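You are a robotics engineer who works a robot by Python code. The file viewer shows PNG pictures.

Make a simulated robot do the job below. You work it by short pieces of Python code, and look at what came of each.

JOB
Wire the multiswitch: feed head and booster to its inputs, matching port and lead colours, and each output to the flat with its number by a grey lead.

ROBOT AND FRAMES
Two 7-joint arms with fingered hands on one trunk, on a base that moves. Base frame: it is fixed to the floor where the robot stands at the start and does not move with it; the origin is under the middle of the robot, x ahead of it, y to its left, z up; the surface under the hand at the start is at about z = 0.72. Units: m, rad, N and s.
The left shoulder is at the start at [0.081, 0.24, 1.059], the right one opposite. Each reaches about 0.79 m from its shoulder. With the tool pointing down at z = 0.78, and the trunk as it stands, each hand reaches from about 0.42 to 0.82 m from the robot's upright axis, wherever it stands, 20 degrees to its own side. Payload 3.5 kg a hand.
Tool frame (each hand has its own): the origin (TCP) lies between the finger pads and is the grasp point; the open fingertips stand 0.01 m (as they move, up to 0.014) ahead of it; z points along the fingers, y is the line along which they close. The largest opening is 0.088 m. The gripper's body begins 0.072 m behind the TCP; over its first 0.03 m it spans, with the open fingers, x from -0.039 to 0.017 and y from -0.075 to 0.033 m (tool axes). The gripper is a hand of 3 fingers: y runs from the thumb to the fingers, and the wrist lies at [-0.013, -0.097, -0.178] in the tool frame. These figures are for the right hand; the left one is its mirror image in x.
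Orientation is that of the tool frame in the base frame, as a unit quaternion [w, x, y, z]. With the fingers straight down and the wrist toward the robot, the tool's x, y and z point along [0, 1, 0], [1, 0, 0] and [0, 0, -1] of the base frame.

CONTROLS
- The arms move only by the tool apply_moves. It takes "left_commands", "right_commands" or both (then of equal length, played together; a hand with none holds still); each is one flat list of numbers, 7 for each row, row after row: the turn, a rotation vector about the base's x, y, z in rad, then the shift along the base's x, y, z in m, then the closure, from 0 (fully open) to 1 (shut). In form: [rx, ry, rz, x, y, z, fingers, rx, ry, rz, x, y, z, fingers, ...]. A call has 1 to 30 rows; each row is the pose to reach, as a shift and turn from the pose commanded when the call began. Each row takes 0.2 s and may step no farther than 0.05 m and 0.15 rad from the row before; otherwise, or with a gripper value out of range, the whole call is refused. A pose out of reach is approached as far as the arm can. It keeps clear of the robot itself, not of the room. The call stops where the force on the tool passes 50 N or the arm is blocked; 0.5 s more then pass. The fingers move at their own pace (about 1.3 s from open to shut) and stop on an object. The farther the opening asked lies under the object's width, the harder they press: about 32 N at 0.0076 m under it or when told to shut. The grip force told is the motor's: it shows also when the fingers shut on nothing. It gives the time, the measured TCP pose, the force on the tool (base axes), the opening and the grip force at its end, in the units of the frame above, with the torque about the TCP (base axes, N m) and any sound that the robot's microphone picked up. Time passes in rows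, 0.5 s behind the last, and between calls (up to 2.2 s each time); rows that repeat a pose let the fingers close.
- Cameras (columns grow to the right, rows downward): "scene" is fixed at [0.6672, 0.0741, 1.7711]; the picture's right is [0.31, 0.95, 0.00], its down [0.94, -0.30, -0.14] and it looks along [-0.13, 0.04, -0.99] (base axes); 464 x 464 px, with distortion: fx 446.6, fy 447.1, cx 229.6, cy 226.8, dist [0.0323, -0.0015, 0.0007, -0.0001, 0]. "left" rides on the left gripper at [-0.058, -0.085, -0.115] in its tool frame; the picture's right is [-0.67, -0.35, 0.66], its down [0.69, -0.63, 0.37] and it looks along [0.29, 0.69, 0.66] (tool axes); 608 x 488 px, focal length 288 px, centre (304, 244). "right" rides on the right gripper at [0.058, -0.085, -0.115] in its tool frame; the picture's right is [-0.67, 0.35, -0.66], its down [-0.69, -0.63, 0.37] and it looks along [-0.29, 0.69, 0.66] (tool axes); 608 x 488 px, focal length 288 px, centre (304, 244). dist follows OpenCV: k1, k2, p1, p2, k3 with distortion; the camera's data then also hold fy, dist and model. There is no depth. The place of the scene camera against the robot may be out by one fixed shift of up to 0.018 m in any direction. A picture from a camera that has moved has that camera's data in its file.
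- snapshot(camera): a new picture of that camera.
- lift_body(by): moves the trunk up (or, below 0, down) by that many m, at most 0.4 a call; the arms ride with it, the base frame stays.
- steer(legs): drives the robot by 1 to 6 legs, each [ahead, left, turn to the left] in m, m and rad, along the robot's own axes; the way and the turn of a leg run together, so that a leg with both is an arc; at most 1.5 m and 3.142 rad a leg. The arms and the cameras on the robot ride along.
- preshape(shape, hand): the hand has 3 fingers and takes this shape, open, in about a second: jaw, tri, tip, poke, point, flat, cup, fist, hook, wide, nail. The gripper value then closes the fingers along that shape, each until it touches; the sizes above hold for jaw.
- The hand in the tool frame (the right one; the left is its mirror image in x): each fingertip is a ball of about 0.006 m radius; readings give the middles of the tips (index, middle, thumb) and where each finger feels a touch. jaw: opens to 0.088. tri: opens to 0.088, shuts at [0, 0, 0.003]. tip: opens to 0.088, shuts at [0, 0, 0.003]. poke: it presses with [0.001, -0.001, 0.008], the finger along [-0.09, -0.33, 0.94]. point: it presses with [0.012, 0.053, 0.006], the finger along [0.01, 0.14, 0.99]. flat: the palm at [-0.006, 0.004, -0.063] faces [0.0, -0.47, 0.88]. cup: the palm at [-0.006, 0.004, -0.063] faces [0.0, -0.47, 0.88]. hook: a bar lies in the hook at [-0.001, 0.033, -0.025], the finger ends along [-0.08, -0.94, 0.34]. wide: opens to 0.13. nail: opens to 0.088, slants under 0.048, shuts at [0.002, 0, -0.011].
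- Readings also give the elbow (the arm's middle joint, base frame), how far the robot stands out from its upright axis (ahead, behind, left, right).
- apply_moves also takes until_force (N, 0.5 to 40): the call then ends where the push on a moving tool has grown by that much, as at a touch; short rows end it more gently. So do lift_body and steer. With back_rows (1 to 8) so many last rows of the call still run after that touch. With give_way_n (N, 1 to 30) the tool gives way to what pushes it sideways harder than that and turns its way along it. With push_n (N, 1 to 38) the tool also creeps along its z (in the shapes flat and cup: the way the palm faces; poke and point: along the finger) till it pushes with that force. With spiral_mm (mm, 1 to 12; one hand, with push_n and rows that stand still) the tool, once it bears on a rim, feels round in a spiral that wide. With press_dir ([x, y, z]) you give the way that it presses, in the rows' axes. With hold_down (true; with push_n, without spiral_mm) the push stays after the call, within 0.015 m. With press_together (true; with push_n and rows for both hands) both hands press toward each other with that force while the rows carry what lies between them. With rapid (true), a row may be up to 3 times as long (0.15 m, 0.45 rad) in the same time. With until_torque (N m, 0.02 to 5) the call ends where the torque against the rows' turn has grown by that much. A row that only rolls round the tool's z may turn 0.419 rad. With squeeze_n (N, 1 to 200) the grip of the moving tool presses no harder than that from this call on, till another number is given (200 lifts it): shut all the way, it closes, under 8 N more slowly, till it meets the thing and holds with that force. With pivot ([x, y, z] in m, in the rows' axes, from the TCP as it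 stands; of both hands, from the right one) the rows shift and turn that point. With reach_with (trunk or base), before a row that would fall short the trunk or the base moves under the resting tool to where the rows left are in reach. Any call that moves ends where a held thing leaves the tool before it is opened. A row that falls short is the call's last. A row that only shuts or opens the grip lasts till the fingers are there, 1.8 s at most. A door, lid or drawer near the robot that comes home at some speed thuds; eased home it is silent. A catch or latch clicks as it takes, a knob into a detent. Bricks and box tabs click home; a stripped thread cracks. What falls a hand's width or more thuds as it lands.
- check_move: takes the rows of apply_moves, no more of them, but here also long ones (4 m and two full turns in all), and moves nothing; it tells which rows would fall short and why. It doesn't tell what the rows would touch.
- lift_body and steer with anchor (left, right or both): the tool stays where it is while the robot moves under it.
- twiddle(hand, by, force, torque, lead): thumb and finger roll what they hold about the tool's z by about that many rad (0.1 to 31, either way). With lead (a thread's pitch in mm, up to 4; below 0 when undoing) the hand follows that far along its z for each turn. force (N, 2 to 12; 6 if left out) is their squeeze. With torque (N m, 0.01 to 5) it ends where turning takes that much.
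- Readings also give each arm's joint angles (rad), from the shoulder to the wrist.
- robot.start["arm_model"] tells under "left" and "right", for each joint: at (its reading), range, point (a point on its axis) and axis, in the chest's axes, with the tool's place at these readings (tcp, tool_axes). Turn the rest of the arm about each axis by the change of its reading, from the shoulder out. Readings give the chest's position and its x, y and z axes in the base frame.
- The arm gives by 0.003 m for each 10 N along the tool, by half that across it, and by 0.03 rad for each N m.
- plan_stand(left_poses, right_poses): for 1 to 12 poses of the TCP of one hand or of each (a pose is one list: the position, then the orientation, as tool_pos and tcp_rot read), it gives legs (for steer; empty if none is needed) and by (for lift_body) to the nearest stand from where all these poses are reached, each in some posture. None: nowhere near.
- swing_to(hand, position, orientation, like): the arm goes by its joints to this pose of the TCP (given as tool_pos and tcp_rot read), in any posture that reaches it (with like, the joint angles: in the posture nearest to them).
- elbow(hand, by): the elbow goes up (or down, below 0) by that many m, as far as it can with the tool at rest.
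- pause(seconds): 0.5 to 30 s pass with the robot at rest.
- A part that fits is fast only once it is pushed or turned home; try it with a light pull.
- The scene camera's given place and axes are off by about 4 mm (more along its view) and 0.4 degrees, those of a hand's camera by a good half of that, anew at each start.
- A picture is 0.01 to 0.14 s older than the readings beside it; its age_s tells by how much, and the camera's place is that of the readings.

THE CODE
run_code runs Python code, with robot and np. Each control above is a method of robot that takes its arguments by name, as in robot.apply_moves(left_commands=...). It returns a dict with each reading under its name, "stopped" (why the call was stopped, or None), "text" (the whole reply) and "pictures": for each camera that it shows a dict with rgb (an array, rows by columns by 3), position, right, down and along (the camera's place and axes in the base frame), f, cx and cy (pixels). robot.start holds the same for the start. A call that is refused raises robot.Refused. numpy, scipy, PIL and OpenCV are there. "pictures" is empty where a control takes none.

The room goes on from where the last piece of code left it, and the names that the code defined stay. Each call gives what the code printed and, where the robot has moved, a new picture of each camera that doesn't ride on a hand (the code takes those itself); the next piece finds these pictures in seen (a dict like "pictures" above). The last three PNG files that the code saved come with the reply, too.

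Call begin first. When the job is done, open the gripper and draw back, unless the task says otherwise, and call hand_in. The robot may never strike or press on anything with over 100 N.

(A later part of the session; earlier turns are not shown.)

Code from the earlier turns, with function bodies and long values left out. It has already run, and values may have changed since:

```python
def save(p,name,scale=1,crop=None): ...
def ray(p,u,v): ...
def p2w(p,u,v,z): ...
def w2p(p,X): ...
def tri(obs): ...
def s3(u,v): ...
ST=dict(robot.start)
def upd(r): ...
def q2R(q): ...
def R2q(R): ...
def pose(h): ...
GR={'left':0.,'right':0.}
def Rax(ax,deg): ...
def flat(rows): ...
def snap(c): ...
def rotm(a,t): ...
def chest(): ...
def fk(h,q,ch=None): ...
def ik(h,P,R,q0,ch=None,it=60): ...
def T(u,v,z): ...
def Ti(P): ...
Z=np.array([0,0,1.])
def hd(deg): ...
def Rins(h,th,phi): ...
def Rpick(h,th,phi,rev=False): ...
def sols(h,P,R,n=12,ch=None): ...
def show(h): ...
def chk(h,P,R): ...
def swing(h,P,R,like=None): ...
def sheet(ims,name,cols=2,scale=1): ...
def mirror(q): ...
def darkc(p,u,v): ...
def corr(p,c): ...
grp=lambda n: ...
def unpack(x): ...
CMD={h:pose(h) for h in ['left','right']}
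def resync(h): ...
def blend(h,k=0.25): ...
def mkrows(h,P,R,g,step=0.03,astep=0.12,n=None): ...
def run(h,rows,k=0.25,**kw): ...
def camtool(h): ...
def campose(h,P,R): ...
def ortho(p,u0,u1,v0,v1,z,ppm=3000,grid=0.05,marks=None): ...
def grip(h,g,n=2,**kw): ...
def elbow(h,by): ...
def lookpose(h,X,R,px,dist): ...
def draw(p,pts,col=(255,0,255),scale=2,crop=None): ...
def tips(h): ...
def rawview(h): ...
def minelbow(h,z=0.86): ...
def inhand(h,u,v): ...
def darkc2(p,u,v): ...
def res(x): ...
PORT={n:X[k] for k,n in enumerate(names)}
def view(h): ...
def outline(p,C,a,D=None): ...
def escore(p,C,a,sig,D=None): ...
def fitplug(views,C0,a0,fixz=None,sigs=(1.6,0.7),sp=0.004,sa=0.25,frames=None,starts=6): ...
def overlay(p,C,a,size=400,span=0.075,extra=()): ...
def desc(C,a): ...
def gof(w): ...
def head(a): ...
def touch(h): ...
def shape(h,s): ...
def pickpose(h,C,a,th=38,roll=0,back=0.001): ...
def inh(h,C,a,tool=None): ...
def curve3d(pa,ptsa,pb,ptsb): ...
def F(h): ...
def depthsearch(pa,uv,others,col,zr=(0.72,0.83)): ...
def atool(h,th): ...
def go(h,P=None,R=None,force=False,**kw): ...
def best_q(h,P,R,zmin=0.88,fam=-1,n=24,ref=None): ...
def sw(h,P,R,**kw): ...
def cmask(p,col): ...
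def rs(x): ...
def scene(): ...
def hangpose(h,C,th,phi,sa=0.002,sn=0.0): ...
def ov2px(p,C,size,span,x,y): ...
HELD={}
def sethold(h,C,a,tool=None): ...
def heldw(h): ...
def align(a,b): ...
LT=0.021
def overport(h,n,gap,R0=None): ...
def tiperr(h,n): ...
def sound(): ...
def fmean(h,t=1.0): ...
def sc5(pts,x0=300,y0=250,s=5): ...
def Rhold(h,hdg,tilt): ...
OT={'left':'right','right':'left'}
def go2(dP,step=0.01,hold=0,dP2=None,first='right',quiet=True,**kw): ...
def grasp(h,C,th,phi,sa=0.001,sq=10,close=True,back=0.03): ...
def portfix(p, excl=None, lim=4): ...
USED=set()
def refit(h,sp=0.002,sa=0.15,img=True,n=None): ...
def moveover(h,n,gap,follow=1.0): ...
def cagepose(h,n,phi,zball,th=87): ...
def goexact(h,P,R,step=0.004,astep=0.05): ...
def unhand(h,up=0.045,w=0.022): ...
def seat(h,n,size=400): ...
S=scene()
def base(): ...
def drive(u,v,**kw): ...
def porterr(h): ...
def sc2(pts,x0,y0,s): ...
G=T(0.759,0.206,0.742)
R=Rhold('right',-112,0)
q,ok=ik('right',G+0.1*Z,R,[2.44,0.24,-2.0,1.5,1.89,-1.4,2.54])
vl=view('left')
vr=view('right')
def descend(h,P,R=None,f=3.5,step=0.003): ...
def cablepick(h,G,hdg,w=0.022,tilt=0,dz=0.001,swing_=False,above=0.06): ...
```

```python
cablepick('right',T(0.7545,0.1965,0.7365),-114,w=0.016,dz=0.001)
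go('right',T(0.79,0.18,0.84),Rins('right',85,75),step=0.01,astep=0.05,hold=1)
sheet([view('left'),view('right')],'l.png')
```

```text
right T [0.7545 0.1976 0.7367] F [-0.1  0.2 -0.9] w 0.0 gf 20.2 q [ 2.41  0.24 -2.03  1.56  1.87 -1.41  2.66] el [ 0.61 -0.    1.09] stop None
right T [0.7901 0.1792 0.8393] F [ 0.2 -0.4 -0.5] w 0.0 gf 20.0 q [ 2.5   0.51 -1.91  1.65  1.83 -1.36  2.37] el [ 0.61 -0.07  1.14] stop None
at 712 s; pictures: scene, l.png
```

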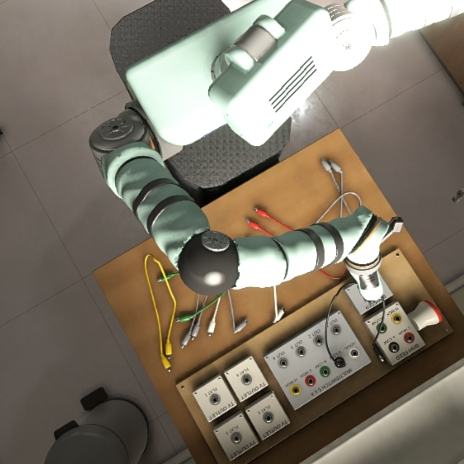

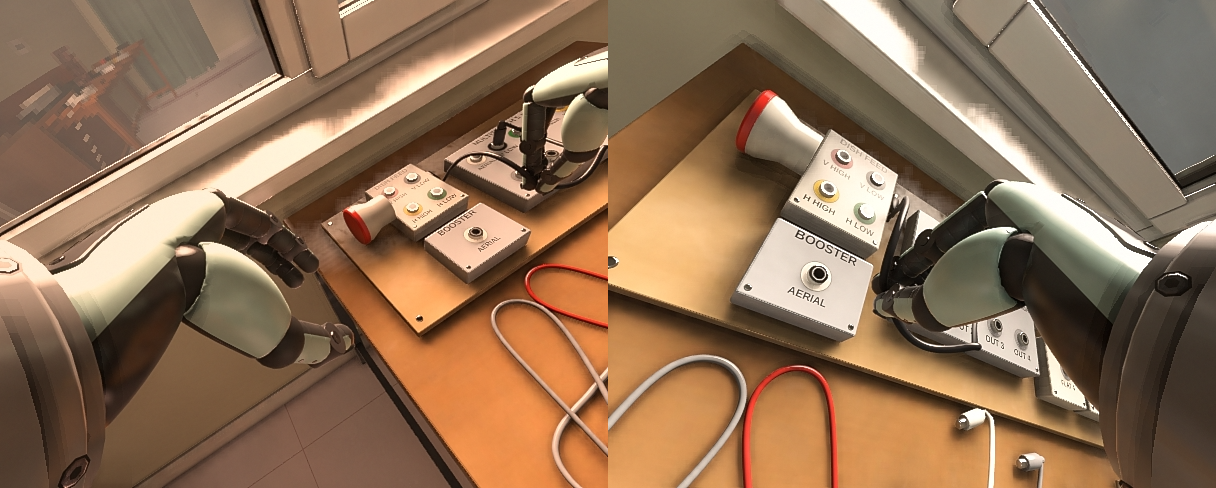

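```python
go('right',T(0.83,0.15,0.93),Rins('right',70,80),step=0.008,astep=0.05,quiet=True)
go('right',T(0.86,0.125,0.975),Rins('right',45,90),step=0.006,astep=0.05,hold=6); print(np.round(Ti(fmean('right')),1))
vl=view('left'); vr=view('right'); sheet([vl,vr],'l.png')
```

```text
right T [0.8603 0.1242 0.9762] F [ 0.7 -0.2 -0.4] w 0.0 gf 20.2 q [ 2.24  1.07 -1.58  1.68  1.69 -0.7   1.76] el [ 0.59 -0.24  1.1 ] stop None
[-0.6  0.1  0.6]
at 720 s; pictures: scene, l.png
```

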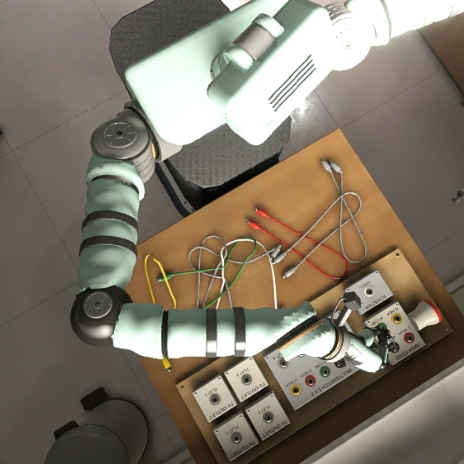

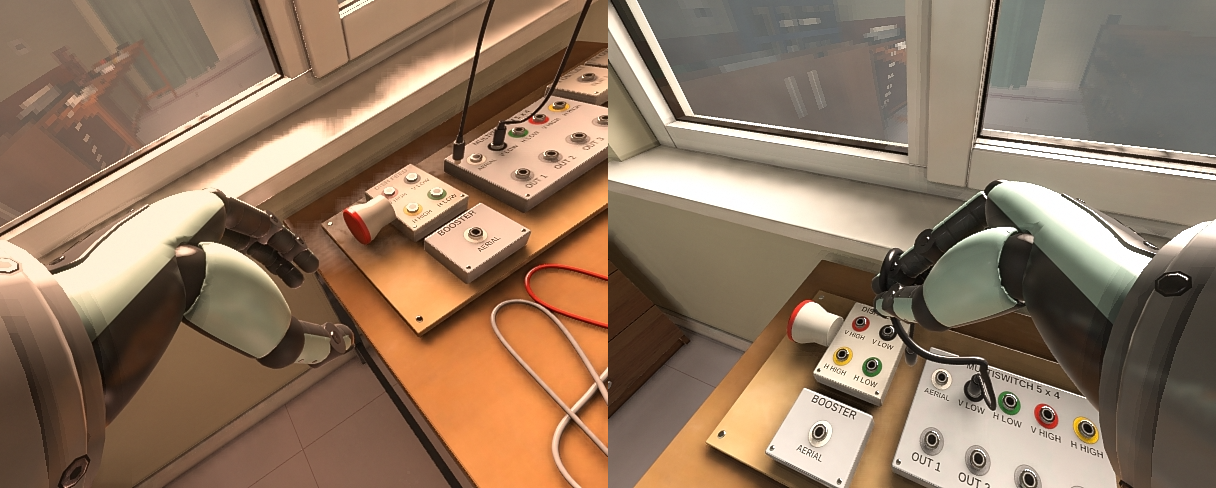

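```python
go('right',T(0.865,0.15,1.0),Rins('right',40,90),step=0.004,astep=0.05,hold=6,until_force=4); print(np.round(Ti(fmean('right')),1))
shape('left','tri'); grip('left',gof(0.032))
go('left',T(0.88,0.29,0.86),Rins('left',72,-100),hold=2)
vl=view('left'); vr=view('right'); sheet([vl,vr],'l.png')
```

```text
right T [0.865  0.15   1.0007] F [ 0.6 -0.2 -0.2] w 0.0 gf 19.7 q [ 2.24  1.02 -1.54  1.62  1.7  -0.67  1.78] el [ 0.6  -0.23  1.1 ] stop None
[-0.1  0.3  0.1]
left T [0.8782 0.2882 0.8596] F [ 0.3 -0.3  0. ] w 0.032 gf 0.0 q [ 1.5   1.12 -0.78  1.63  1.7  -1.36  1.14] el [0.58 0.55 0.96] stop None
at 730 s; pictures: scene, l.png
```

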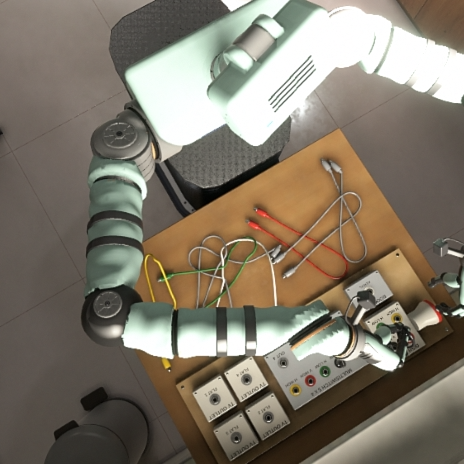

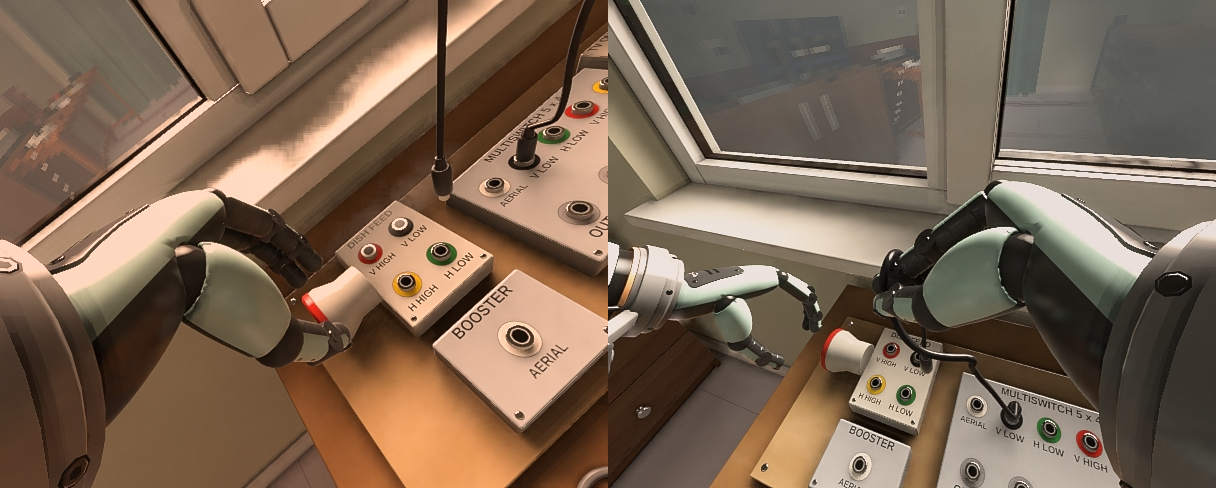

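```python
X,e=tri([(vl,442,180),(vr,315,366)]); print(Ti(X),e)
va=portfix(vl); vb=portfix(vr)
C,ax,sc=fitplug([va,vb],X,-Z,starts=4,sa=0.1); print(desc(C,ax),sc)
sheet([overlay(va,C,ax,400,0.09),overlay(vb,C,ax,400,0.09)],'r.png')
```

```text
[0.9147 0.1637 0.8185] [[0.6, 0.3], [0.0, -0.4]]
C [0.9175 0.1615 0.8161] head -57.1 pitch -86.9 5.184417677650489
at 730 s; pictures: r.png
```

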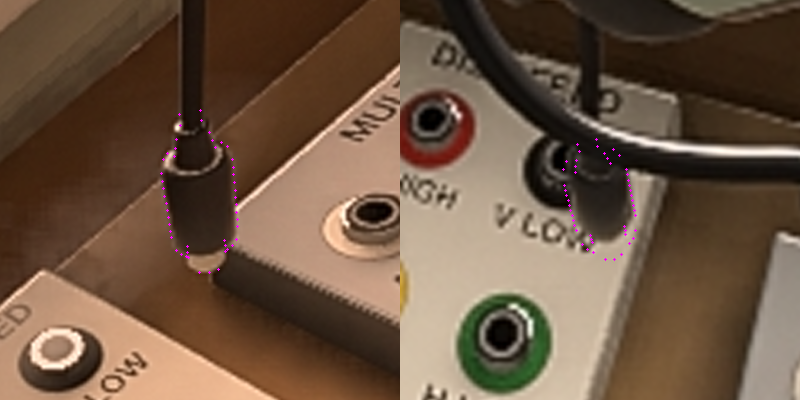

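```python
def grasp(h,C,th,phi,sa=0.001,sq=10,close=True,back=0.03,prev=()):
    o=OT[h]; d=hd(phi)
    P,R=hangpose(h,C,th,phi,sa)
    go(h,P-back*d,R,g=gof(0.032),step=0.015,hold=3,quiet=True); va=portfix(view(h)); vb=portfix(view(o))
    C,ax,sc=fitplug([va,vb,*prev],C,-Z,starts=4,sa=0.05); print(desc(C,ax),round(sc,1))
    P,R=hangpose(h,C,th,phi,sa)
    go(h,P,R,step=0.006,hold=3,quiet=True); v0=portfix(view(h)); v1=portfix(view(o))
    C2,ax,sc=fitplug([v0,v1],C,-Z,starts=3,sa=0.07,sp=0.002); print(desc(C2,ax),round(sc,1),inh(h,C2,ax))
    P2,_=hangpose(h,C2,th,phi,sa); e=P2-pose(h)[0]
    ims=[overlay(va,C,-Z,300,0.07),overlay(v0,C2,ax,300,0.07),overlay(v1,C2,ax,300,0.07)]
    if np.linalg.norm(e)>0.006: print('too far off',e); sheet(ims,'r.png',4); return None
    if np.linalg.norm(e)>0.0015: go(h,CMD[h][0]+e,R,step=0.003,hold=2,quiet=True,k=0)
    if close:
        grip(h,gof(0.021),n=3); grip(h,1.0,n=4,squeeze_n=sq); print('w',ST[h+'_gripper_width'],'gf',ST[h+'_finger_force'],touch(h),ST['stopped'])
        a,n=atool(h,th+3); HELD[h]=(sa*a+np.array([0,0.0015,0.004]),a)
        ims.append(overlay(view(h),*heldw(h),300,0.07))
    sheet(ims,'r.png',4); return C2
C=grasp('left',C,72,-100,prev=[va])
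```

```text
C [0.9176 0.162  0.8174] head 76.6 pitch -89.9 4.9
C [0.9189 0.1614 0.8184] head -14.2 pitch -87.0 5.3 inhand c [0.6 2.9 3.6] th 72.3 yaw 2.9
w 0.0023 gf 6.6 [[-0.0055, 0.0055, 0.0043], [0.0046, 0.0052, 0.0074], [0.0006, -0.007, 0.0031]] None
at 738 s; pictures: scene, r.png
```

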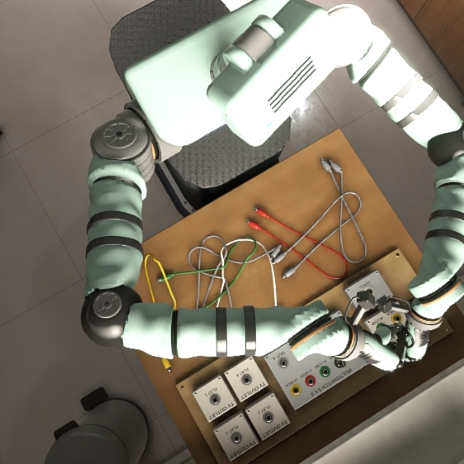

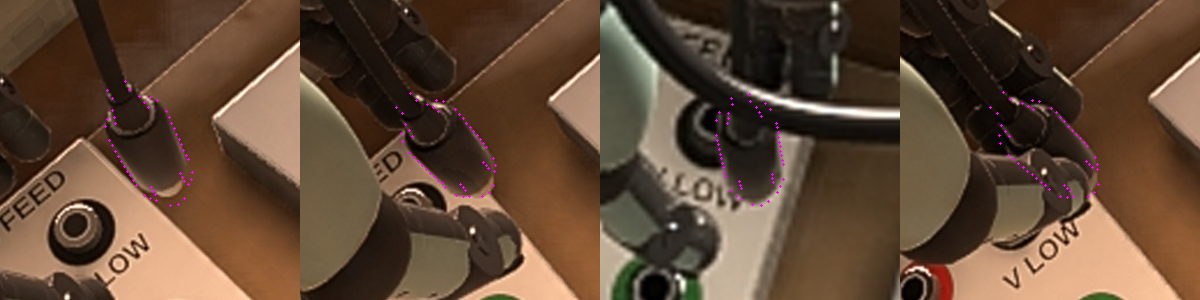

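```python
upd(robot.pause(seconds=1)); show('left'); print(touch('left'),ST['left_fingertips'])
ims=refit('left',n='dvl'); sheet(ims,'r.png')
```

```text
left T [0.9186 0.1636 0.8227] F [ 0.4  0.2 -0.4] w 0.0034 gf 7.5 q [ 1.63  0.74 -0.9   1.36  1.47 -1.33  1.23] el [0.63 0.45 0.93] stop None
[[-0.0049, 0.0056, 0.004], [0.0051, 0.0049, 0.0069], [0.0001, -0.0063, 0.0034]] [[-0.0075, 0.008, 0.0045], [0.0084, 0.0075, 0.0028], [0.0017, -0.0099, 0.0025]]
inhand c [0.8 1.6 5.4] th 77.1 yaw 0.5 4.8 8 5
at 739 s; pictures: scene, r.png
```

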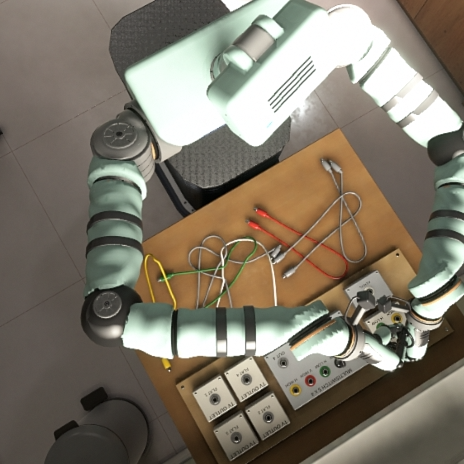

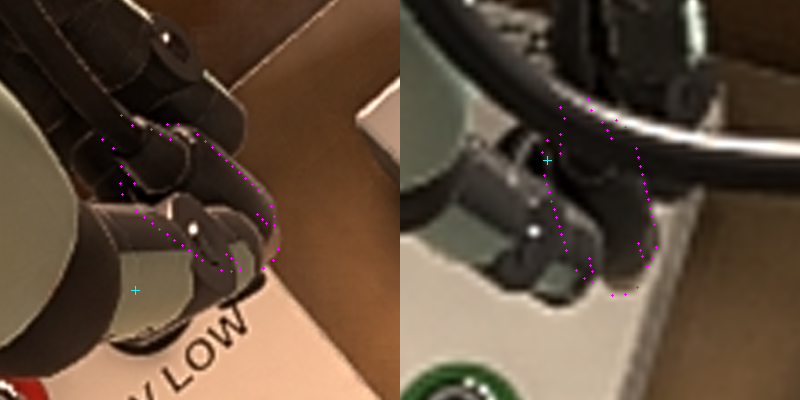

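```python
def stage1(h,n,follow=1.0):
    moveover(h,n,0.007,follow)
    ims=refit(h,n=n,sp=0.0012,sa=0.08); e,ang=tiperr(h,n); print('hover',e,ang)
    if ang>2.5: moveover(h,n,0.007,follow)
    else:
        C,a=heldw(h); d=PORT[n]-(C+LT*a); d[2]=0
        if np.linalg.norm(d)>0.0005: go2(d,hold=1,first=h)
    for it in range(3):
        gap=tiperr(h,n)[0][2]/1000
        r=go2(-(gap+0.009)*Z,step=0.001,until_force=5.5,first=h); e,ang=tiperr(h,n); print('down',e,sound())
        if e[2]<2.0: break
    ims+=refit(h,n=n,sp=0.0012,sa=0.08); e,ang=tiperr(h,n); print('in',e,ang)
    sheet(ims,'r.png',4,0.75); return e,ang
def stage2(h,n,phi,zball=0.799):
    o=OT[h]
    grip(h,gof(0.0145),n=3)
    P,R=cagepose(h,n,phi,zball); goexact(h,P,R)
    grip(h,gof(0.0035),n=4,squeeze_n=6); print('cage',ST[h+'_gripper_width'],touch(h))
    z0=pose(h)[0][2]; Pc=CMD[h][0].copy(); snd=[]
    for depth in (0.013,0.017):
        d=Pc-depth*Z-CMD[h][0]; k=max(2,int(np.ceil(np.linalg.norm(d)/0.001)))
        r=upd(robot.apply_moves(**{h+'_commands':flat([[0,0,0,*(d*(i+1)/k),GR[h]] for i in range(k)])},until_force=16))
        if r['stopped']: resync(h)
        else: CMD[h]=(CMD[h][0]+d,CMD[h][1])
        snd+=sound(); print('push',round((z0-pose(h)[0][2])*1000,1),F(h),snd,r['stopped'])
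        if snd or r['stopped']: break
    ok=any('snap' in s_ for s_ in snd)
    d=Pc-0.004*Z-CMD[h][0]; run(h,[[0,0,0,*(d*(i+1)/3),GR[h]] for i in range(3)])
    return ok
def unhand(h,up=0.045,w=0.022):
    grip(h,gof(w),n=3)
    go(h,CMD[h][0]+up*Z,step=0.008,quiet=True)
e,ang=stage1('left','dvl')
```

```text
tip (array([0.8, 0.1, 6.4]), 0.1)
inhand c [1.5 0.4 5.6] th 79.2 yaw 0.5 4.3 3 2
hover [-0.4  0.2  6. ] 2.1
left T [0.9506 0.1881 0.7835] F [2.7 0.3 0.8] w 0.003 gf 10.0 q [ 1.61  0.68 -0.92  1.17  1.41 -1.27  1.07] el [0.63 0.43 0.93] stop stopped in row 15 (left hand): the force on the tool changed by as much as was asked; the commanded pose now lies on the row's line, as far along as the tool got
down [ 0.3  1.4 -4.7] []
inhand c [2.1 0.2 5.5] th 83.0 yaw 1.8 3.8 3 1
in [ 0.5  0.6 -4.6] 6.0
at 746 s; pictures: scene, r.png
```

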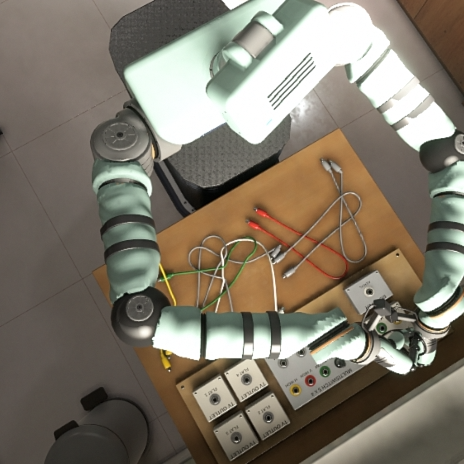

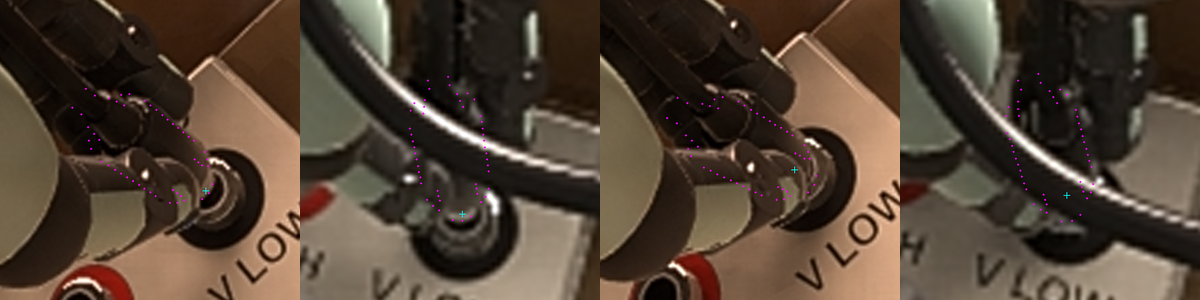

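```python
ok=stage2('left','dvl',-100); print(ok)
if ok:
    unhand('left'); USED.add('dvl')
    go('left',CMD['left'][0]-0.06*hd(-100),Rins('left',70,-100),step=0.012,hold=1)
sheet(seat('left','dvl',300),'r.png'); sheet([view('left'),view('right')],'l.png')
```

```text
cage 0.0053 [[-0.0041, 0.0069, 0.0038], -, [-0.0012, 0.0002, 0.0021]]
push 8.0 [-0.2  0.4 10.2] [] None
push 10.3 [-1.5  0.6 10.8] ['heard: snap'] None
True
left T [0.9597 0.2464 0.8432] F [ 0.1 -0.2 -0.3] w 0.0242 gf 0.1 q [ 1.6   0.8  -0.77  1.15  1.63 -1.32  0.91] el [0.63 0.47 0.94] stop None
at 762 s; pictures: scene, r.png, l.png
```

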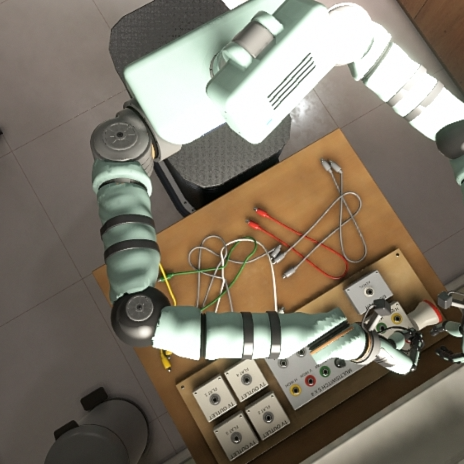

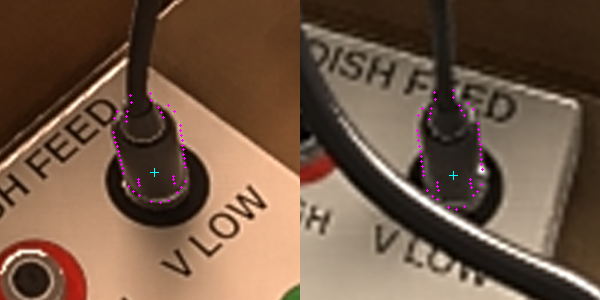

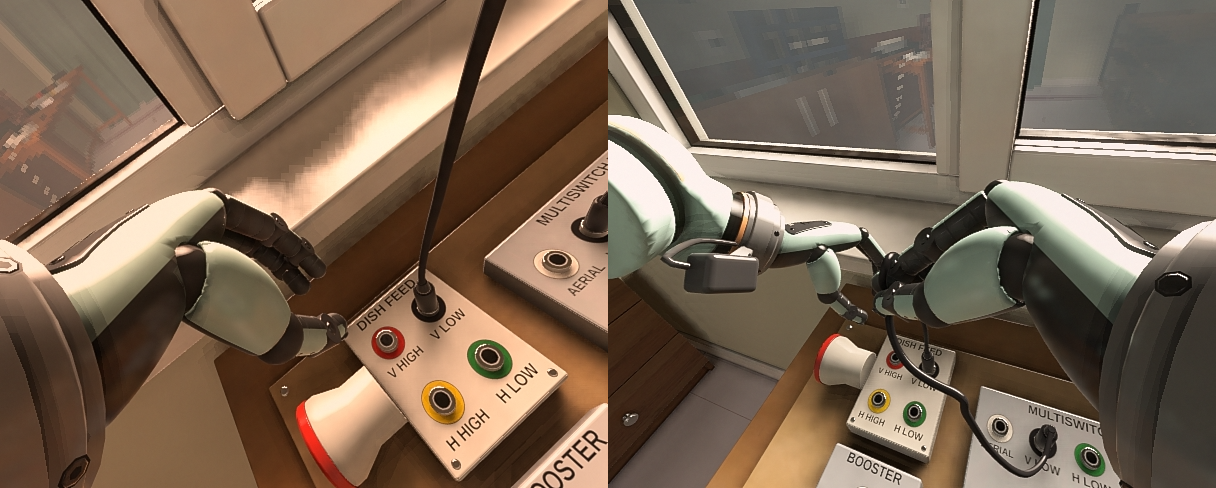

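```python
go('left',T(0.84,0.33,0.88),Rins('left',55,-95),quiet=True)
for P,R in [(T(1.03,0.11,0.93),Rins('right',25,65)),(T(1.05,0.11,0.92),Rins('right',15,60)),(T(1.02,0.11,0.94),Rins('right',30,75))]: print(chk('right',P,R))
```

```text
every row is in reach
every row is in reach
every row is in reach
at 763 s; pictures: scene
```

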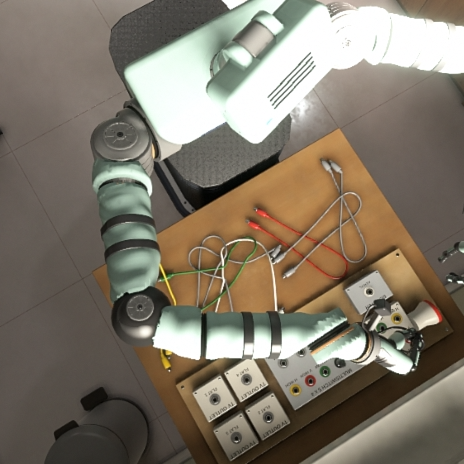

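```python
go('right',T(0.97,0.14,0.96),Rins('right',35,80),step=0.008,astep=0.05,quiet=True)
go('right',T(1.055,0.12,0.91),Rins('right',30,70),step=0.006,astep=0.05,until_force=5,hold=2)
sheet([view('left'),view('right')],'l.png')
```

```text
right T [1.0566 0.1202 0.9097] F [-1.5 -0.7 -1.3] w 0.0 gf 8.9 q [ 1.95  0.58 -1.46  0.75  1.65 -0.42  1.55] el [ 0.65 -0.13  1.  ] stop None
at 772 s; pictures: scene, l.png
```

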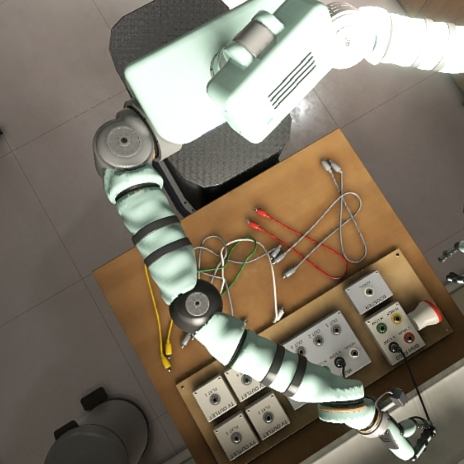

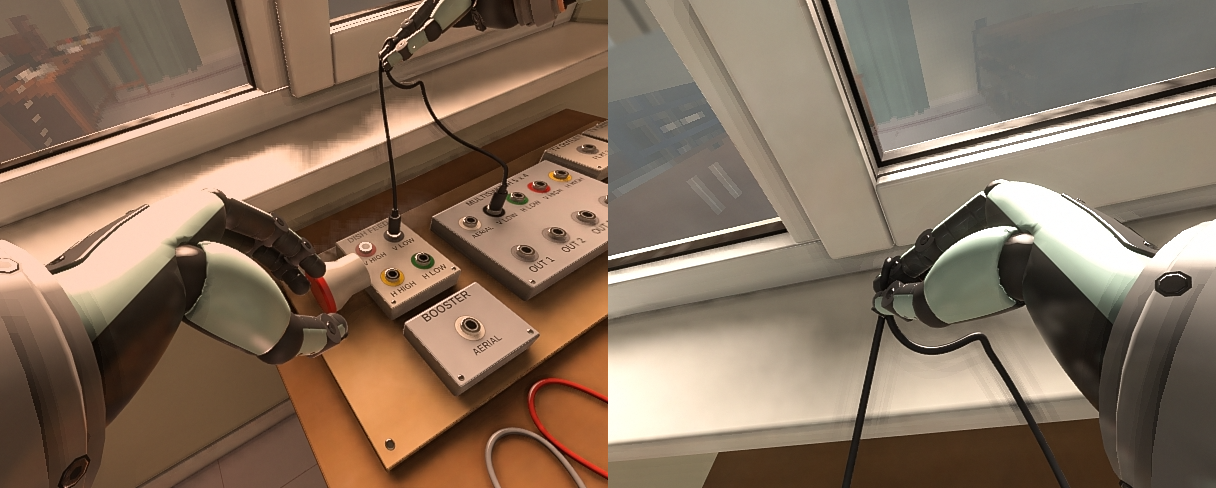

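```python
grip('right',gof(0.035),n=4)
go('right',T(1.0,0.06,0.97),step=0.012,quiet=True)
go('right',T(0.84,-0.02,0.90),Rins('right',60,90),hold=2)
vl=portfix(view('left')); vr=portfix(view('right')); sheet([vl,vr],'l.png')
sheet([overlay(v,PORT[n]+0.012*Z,-Z,300,0.07) for v in (vl,vr) for n in ('dvl','vl')],'r.png',4)
```

```text
right T [ 0.8379 -0.0212  0.9004] F [ 0.3 -0.6 -0.8] w 0.0363 gf 0.1 q [ 2.15  1.38 -1.67  1.87  1.71 -0.76  1.46] el [ 0.54 -0.33  1.09] stop None
at 778 s; pictures: scene, l.png, r.png
```

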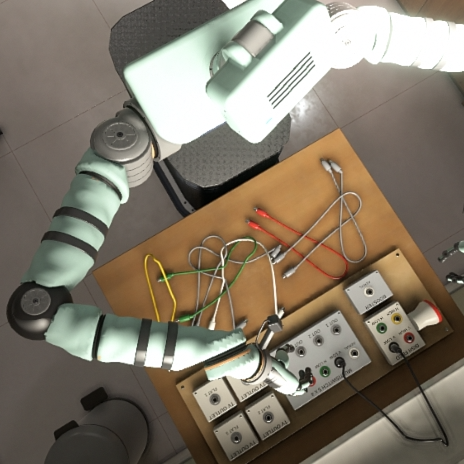

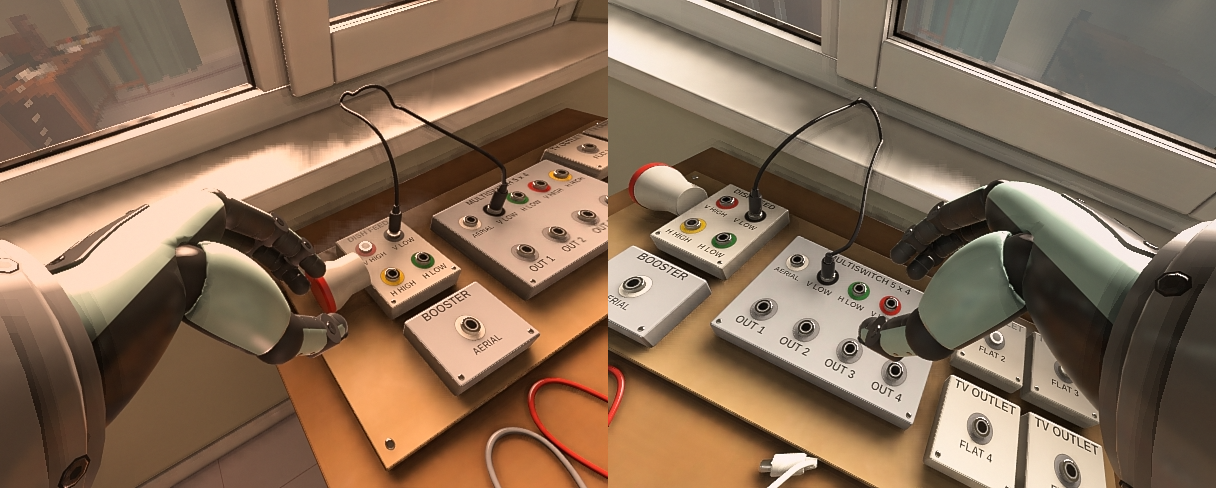

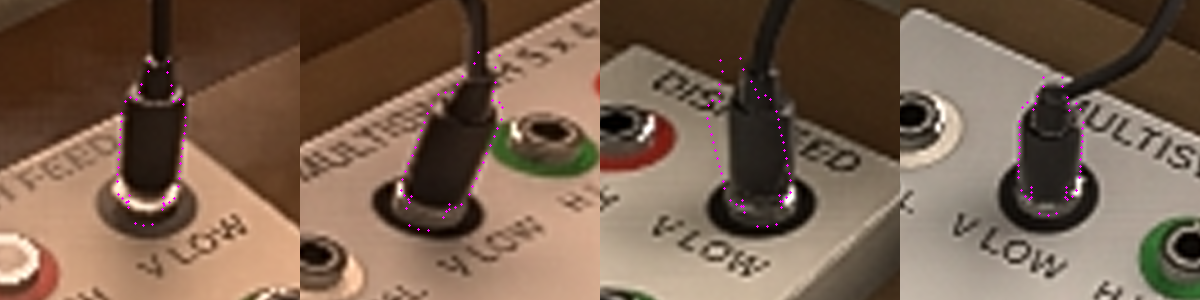

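```python
def seatfit(n,views):
    C,a,sc=fitplug(views,PORT[n]+0.013*Z,-Z,starts=5,sp=0.003,sa=0.15)
    print(n,'centre over socket',np.round(Ti(C-PORT[n])*1000,1),'tilt',round(float(np.degrees(np.arccos(-a[2]))),1),round(sc,1))
    return [overlay(v,PORT[n]+0.012*Z,-Z,400,0.06) for v in views]
go('left',T(0.90,0.30,0.83),Rins('left',35,-95),hold=2); v1=portfix(view('left'))
go('left',T(0.86,0.25,0.82),Rins('left',30,-60),hold=2); v2=portfix(view('left'))
ims=seatfit('dvl',[v1,v2,vr]); seatfit('vl',[v1,v2,vr]); sheet(ims,'r.png',3)
```

```text
left T [0.9007 0.3007 0.8293] F [-0.7  0.3  0.8] w 0.0242 gf 0.2 q [ 1.13  1.01 -0.48  1.43  1.98 -0.96  0.8 ] el [0.55 0.56 0.88] stop None
left T [0.8596 0.25   0.8205] F [-0.2  0.4  0.2] w 0.0242 gf 0.2 q [ 0.91  0.87 -0.44  2.03  0.71 -1.17  2.26] el [0.51 0.55 0.81] stop None
dvl centre over socket [ 1.9 -1.7 13.9] tilt 2.7 5.9
vl centre over socket [ 0.3 -0.6 11.5] tilt 3.3 6.3
at 781 s; pictures: scene, r.png
```

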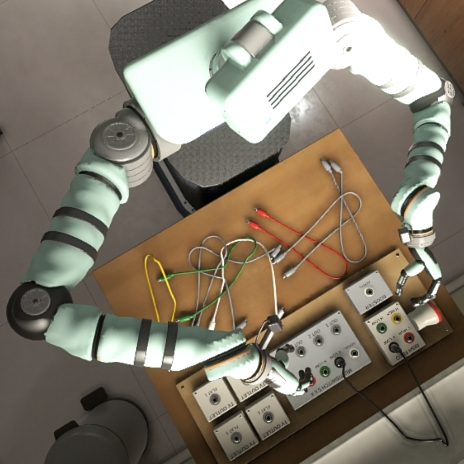

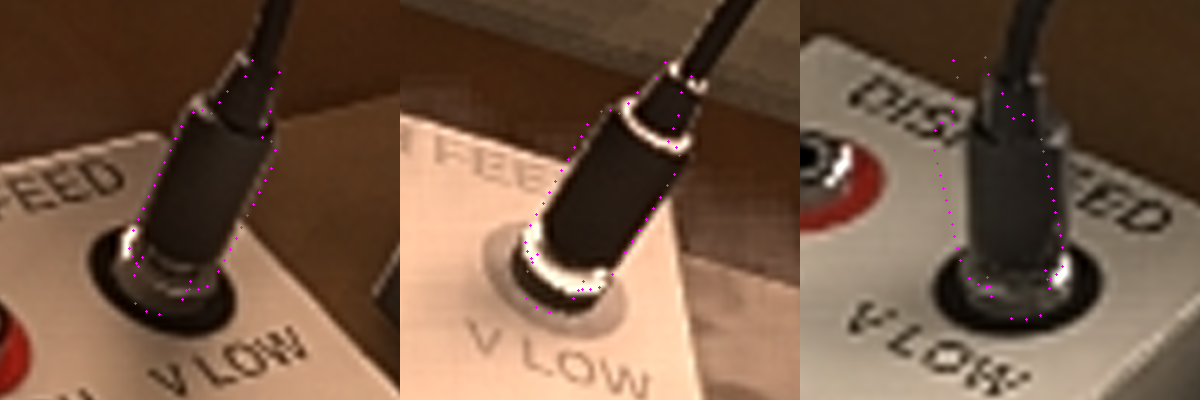

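```python
go('left',T(0.88,0.29,0.88),Rins('left',70,-110),quiet=True)
r=upd(robot.lift_body(by=-0.04,anchor='both')); resync('left'); resync('right'); print(Ti(ST['chest position']))
def repress(h,n,phi,off=(0,0),w=0.028,zball=0.797):
    P,R=cagepose(h,n,phi,zball); P=P+T(off[0],off[1],0)
    go(h,P+0.06*Z,R,g=gof(w),quiet=True); go(h,P+0.015*Z,R,step=0.008,quiet=True); goexact(h,P,R)
    v0=portfix(view(h))
    ok=stage2(h,n,phi,zball); unhand(h,up=0.06,w=w); v1=portfix(view(h))
    sheet([overlay(v,PORT[n]+0.012*Z,-Z,400,0.07) for v in (v0,v1)],'r.png'); return ok
P,R=cagepose('left','dvl',-155,0.797); print(chk('left',P+0.06*Z,R),chk('left',P,R))
```

```text
[0.3114 0.1218 0.9345]
every row is in reach every row is in reach
at 786 s; pictures: scene
```

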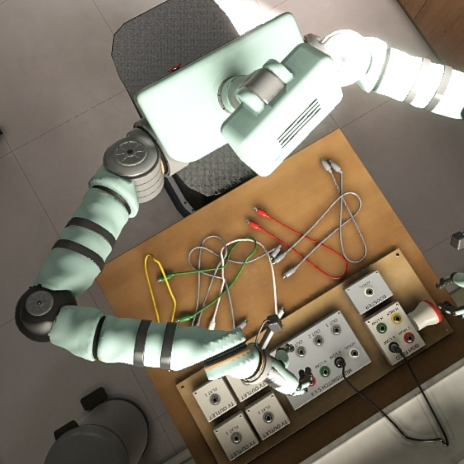

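```python
print(repress('left','dvl',-155,off=(0.003,-0.001)))
```

```text
cage 0.0053 [[-0.0028, 0.006, 0.0038], [0.0028, 0.0054, 0.0036], -]
push 6.2 [-0.5 -1.2 13.4] [] None
push 6.4 [ 2.1 -0.4 21.9] [] None
False
at 806 s; pictures: scene, r.png
```

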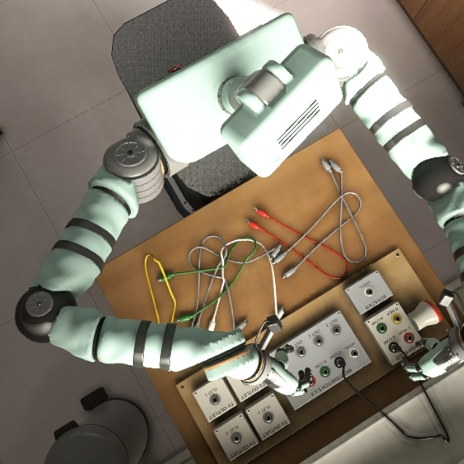

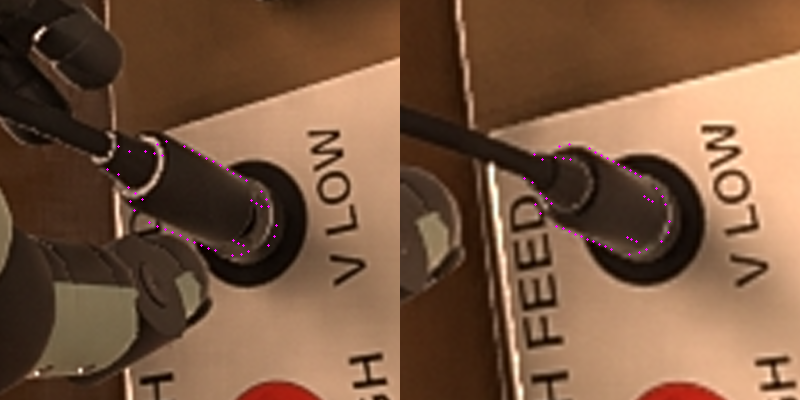

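```python
go('left',T(0.88,0.30,0.90),Rins('left',70,-120),quiet=True)
go('left',T(0.74,0.40,0.90),Rins('left',60,-110),quiet=True)
r=upd(robot.lift_body(by=0.06,anchor='both')); resync('left'); resync('right'); print(Ti(ST['chest position']))
go('right',T(0.74,0.07,0.83),Rins('right',85,130),g=0.72,hold=2); vr=portfix(view('right'))
save(ortho(vr,0.62,0.80,0.06,0.30,0.723,4000,0.02),'r.png')
```

```text
[0.2805 0.1217 1.0038]
right T [0.7421 0.0708 0.8299] F [ 0.  -0.4  0.5] w 0.0233 gf 0.0 q [ 2.1   1.11 -1.74  2.05  1.49 -0.79  1.13] el [ 0.58 -0.27  1.1 ] stop None
at 815 s; pictures: scene, r.png
```

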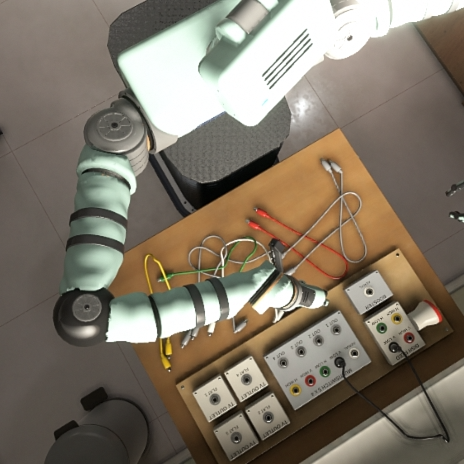

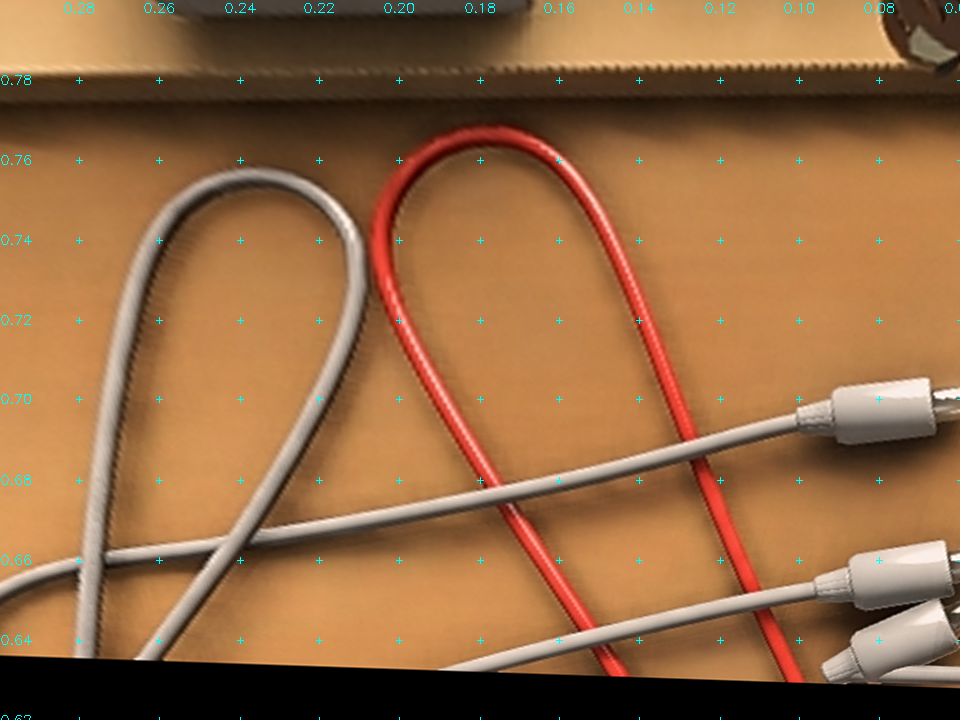

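```python
def cablepick(h,G,hdg,w=0.022,tilt=0,dz=0.001,swing_=False,above=0.06,zmin=0.726):
    R=Rhold(h,hdg,tilt); P=G+dz*Z; P[2]=max(P[2],zmin)
    if swing_: sw(h,P+above*Z,R); grip(h,gof(w))
    else: go(h,P+above*Z,R,g=gof(w),quiet=True)
    go(h,P+0.014*Z,R,step=0.012,quiet=True)
    descend(h,P,R)
    grip(h,1.0,n=4,squeeze_n=20); show(h)
cablepick('right',T(0.740,0.148,0.7225),20)
go('right',T(0.75,0.152,0.775),step=0.008,hold=1)
sheet([view('left'),view('right')],'l.png')
```

```text
right T [0.7407 0.1483 0.7308] F [0.5 0.6 0.2] w 0.0226 gf 0.1 q [ 1.67  0.65 -1.39  1.4   2.34 -1.16 -0.72] el [ 0.63 -0.18  0.97] stop stopped in row 5 (right hand): the force on the tool changed by as much as was asked; the commanded pose now lies on the row's line, as far along as the tool got
right T [0.7402 0.1486 0.7316] F [0.2 1.2 3.6] w 0.0001 gf 0.4 q [ 1.67  0.65 -1.38  1.4   2.35 -1.16 -0.72] el [ 0.63 -0.17  0.97] stop None
right T [0.7498 0.1528 0.7753] F [ 1.7  1.1 -0.1] w 0.0001 gf 19.9 q [ 1.74  0.66 -1.35  1.38  2.41 -1.24 -0.67] el [ 0.63 -0.17  0.99] stop None
at 825 s; pictures: scene, l.png
```

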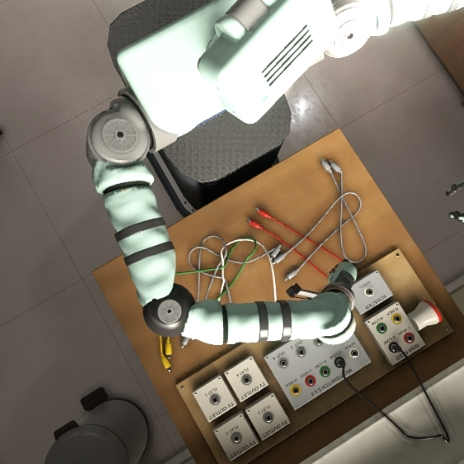

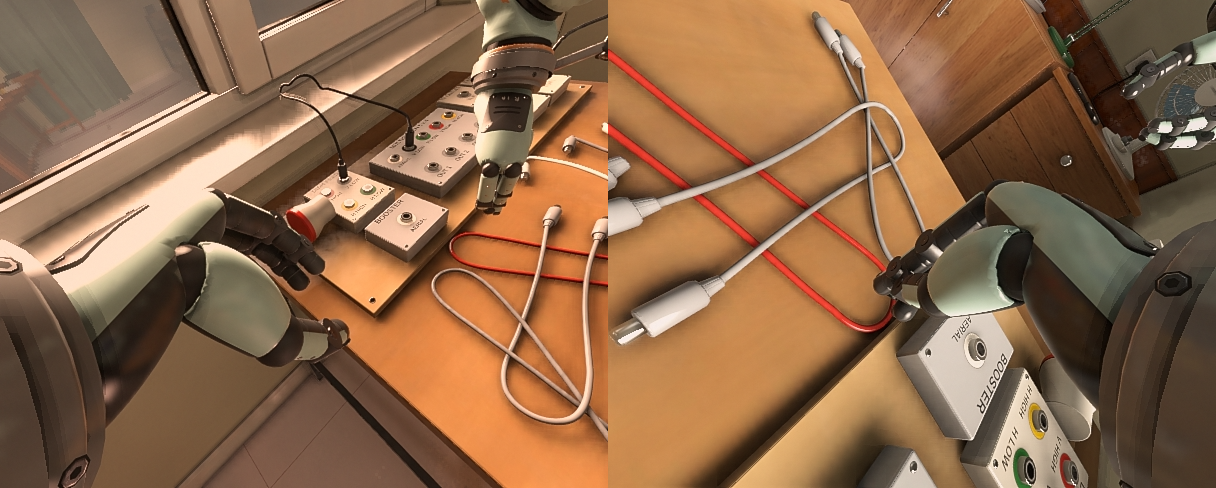

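```python
grip('right',gof(0.022),n=3)
go('right',T(0.66,0.05,0.85),Rhold('right',20,0),quiet=True)
r=upd(robot.lift_body(by=0.05,anchor='both')); resync('left'); resync('right')
go('right',T(0.595,0.078,0.81),Rhold('right',27,0),hold=2); vr=view('right')
save(ortho(vr,0.50,0.66,0.02,0.16,0.727,4000,0.02,marks=[(0.592,0.079)]),'r.png')
```

```text
right T [0.5971 0.0781 0.8095] F [ 0.1 -0.6 -0.5] w 0.0224 gf 0.1 q [ 1.56  0.98 -1.43  2.02  2.2  -1.02 -0.6 ] el [ 0.57 -0.27  1.06] stop None
at 833 s; pictures: scene, r.png
```

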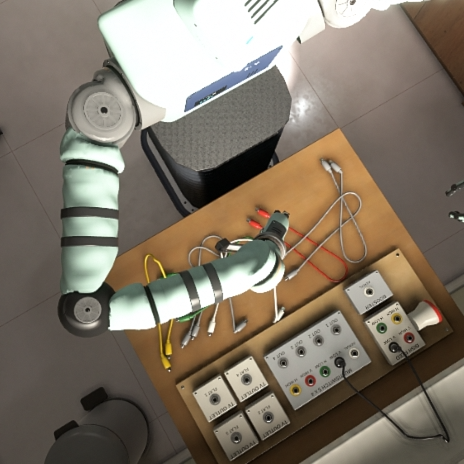

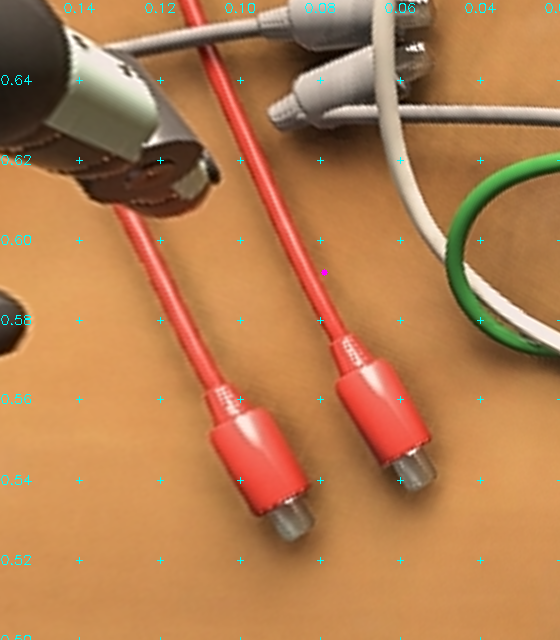

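```python
import inspect
show('left');show('right')
s=scene()
save(ortho(s,0.44,1.10,-0.34,0.40,0.725,1400),'o.png')
vr=view('right');vl=view('left')
sheet([vl['rgb'],vr['rgb']],'h.png',2,1)
```

```text
left T [0.737  0.401  0.9008] F [ 0.2 -0.2  0.3] w 0.0282 gf 0.1 q [ 0.81  1.5  -0.52  1.81  2.21 -1.    0.46] el [0.41 0.64 1.05] stop None
right T [0.5971 0.0781 0.8095] F [ 0.1 -0.6 -0.5] w 0.0224 gf 0.1 q [ 1.56  0.98 -1.43  2.02  2.2  -1.02 -0.6 ] el [ 0.57 -0.27  1.06] stop None
at 833 s; pictures: o.png, h.png
```

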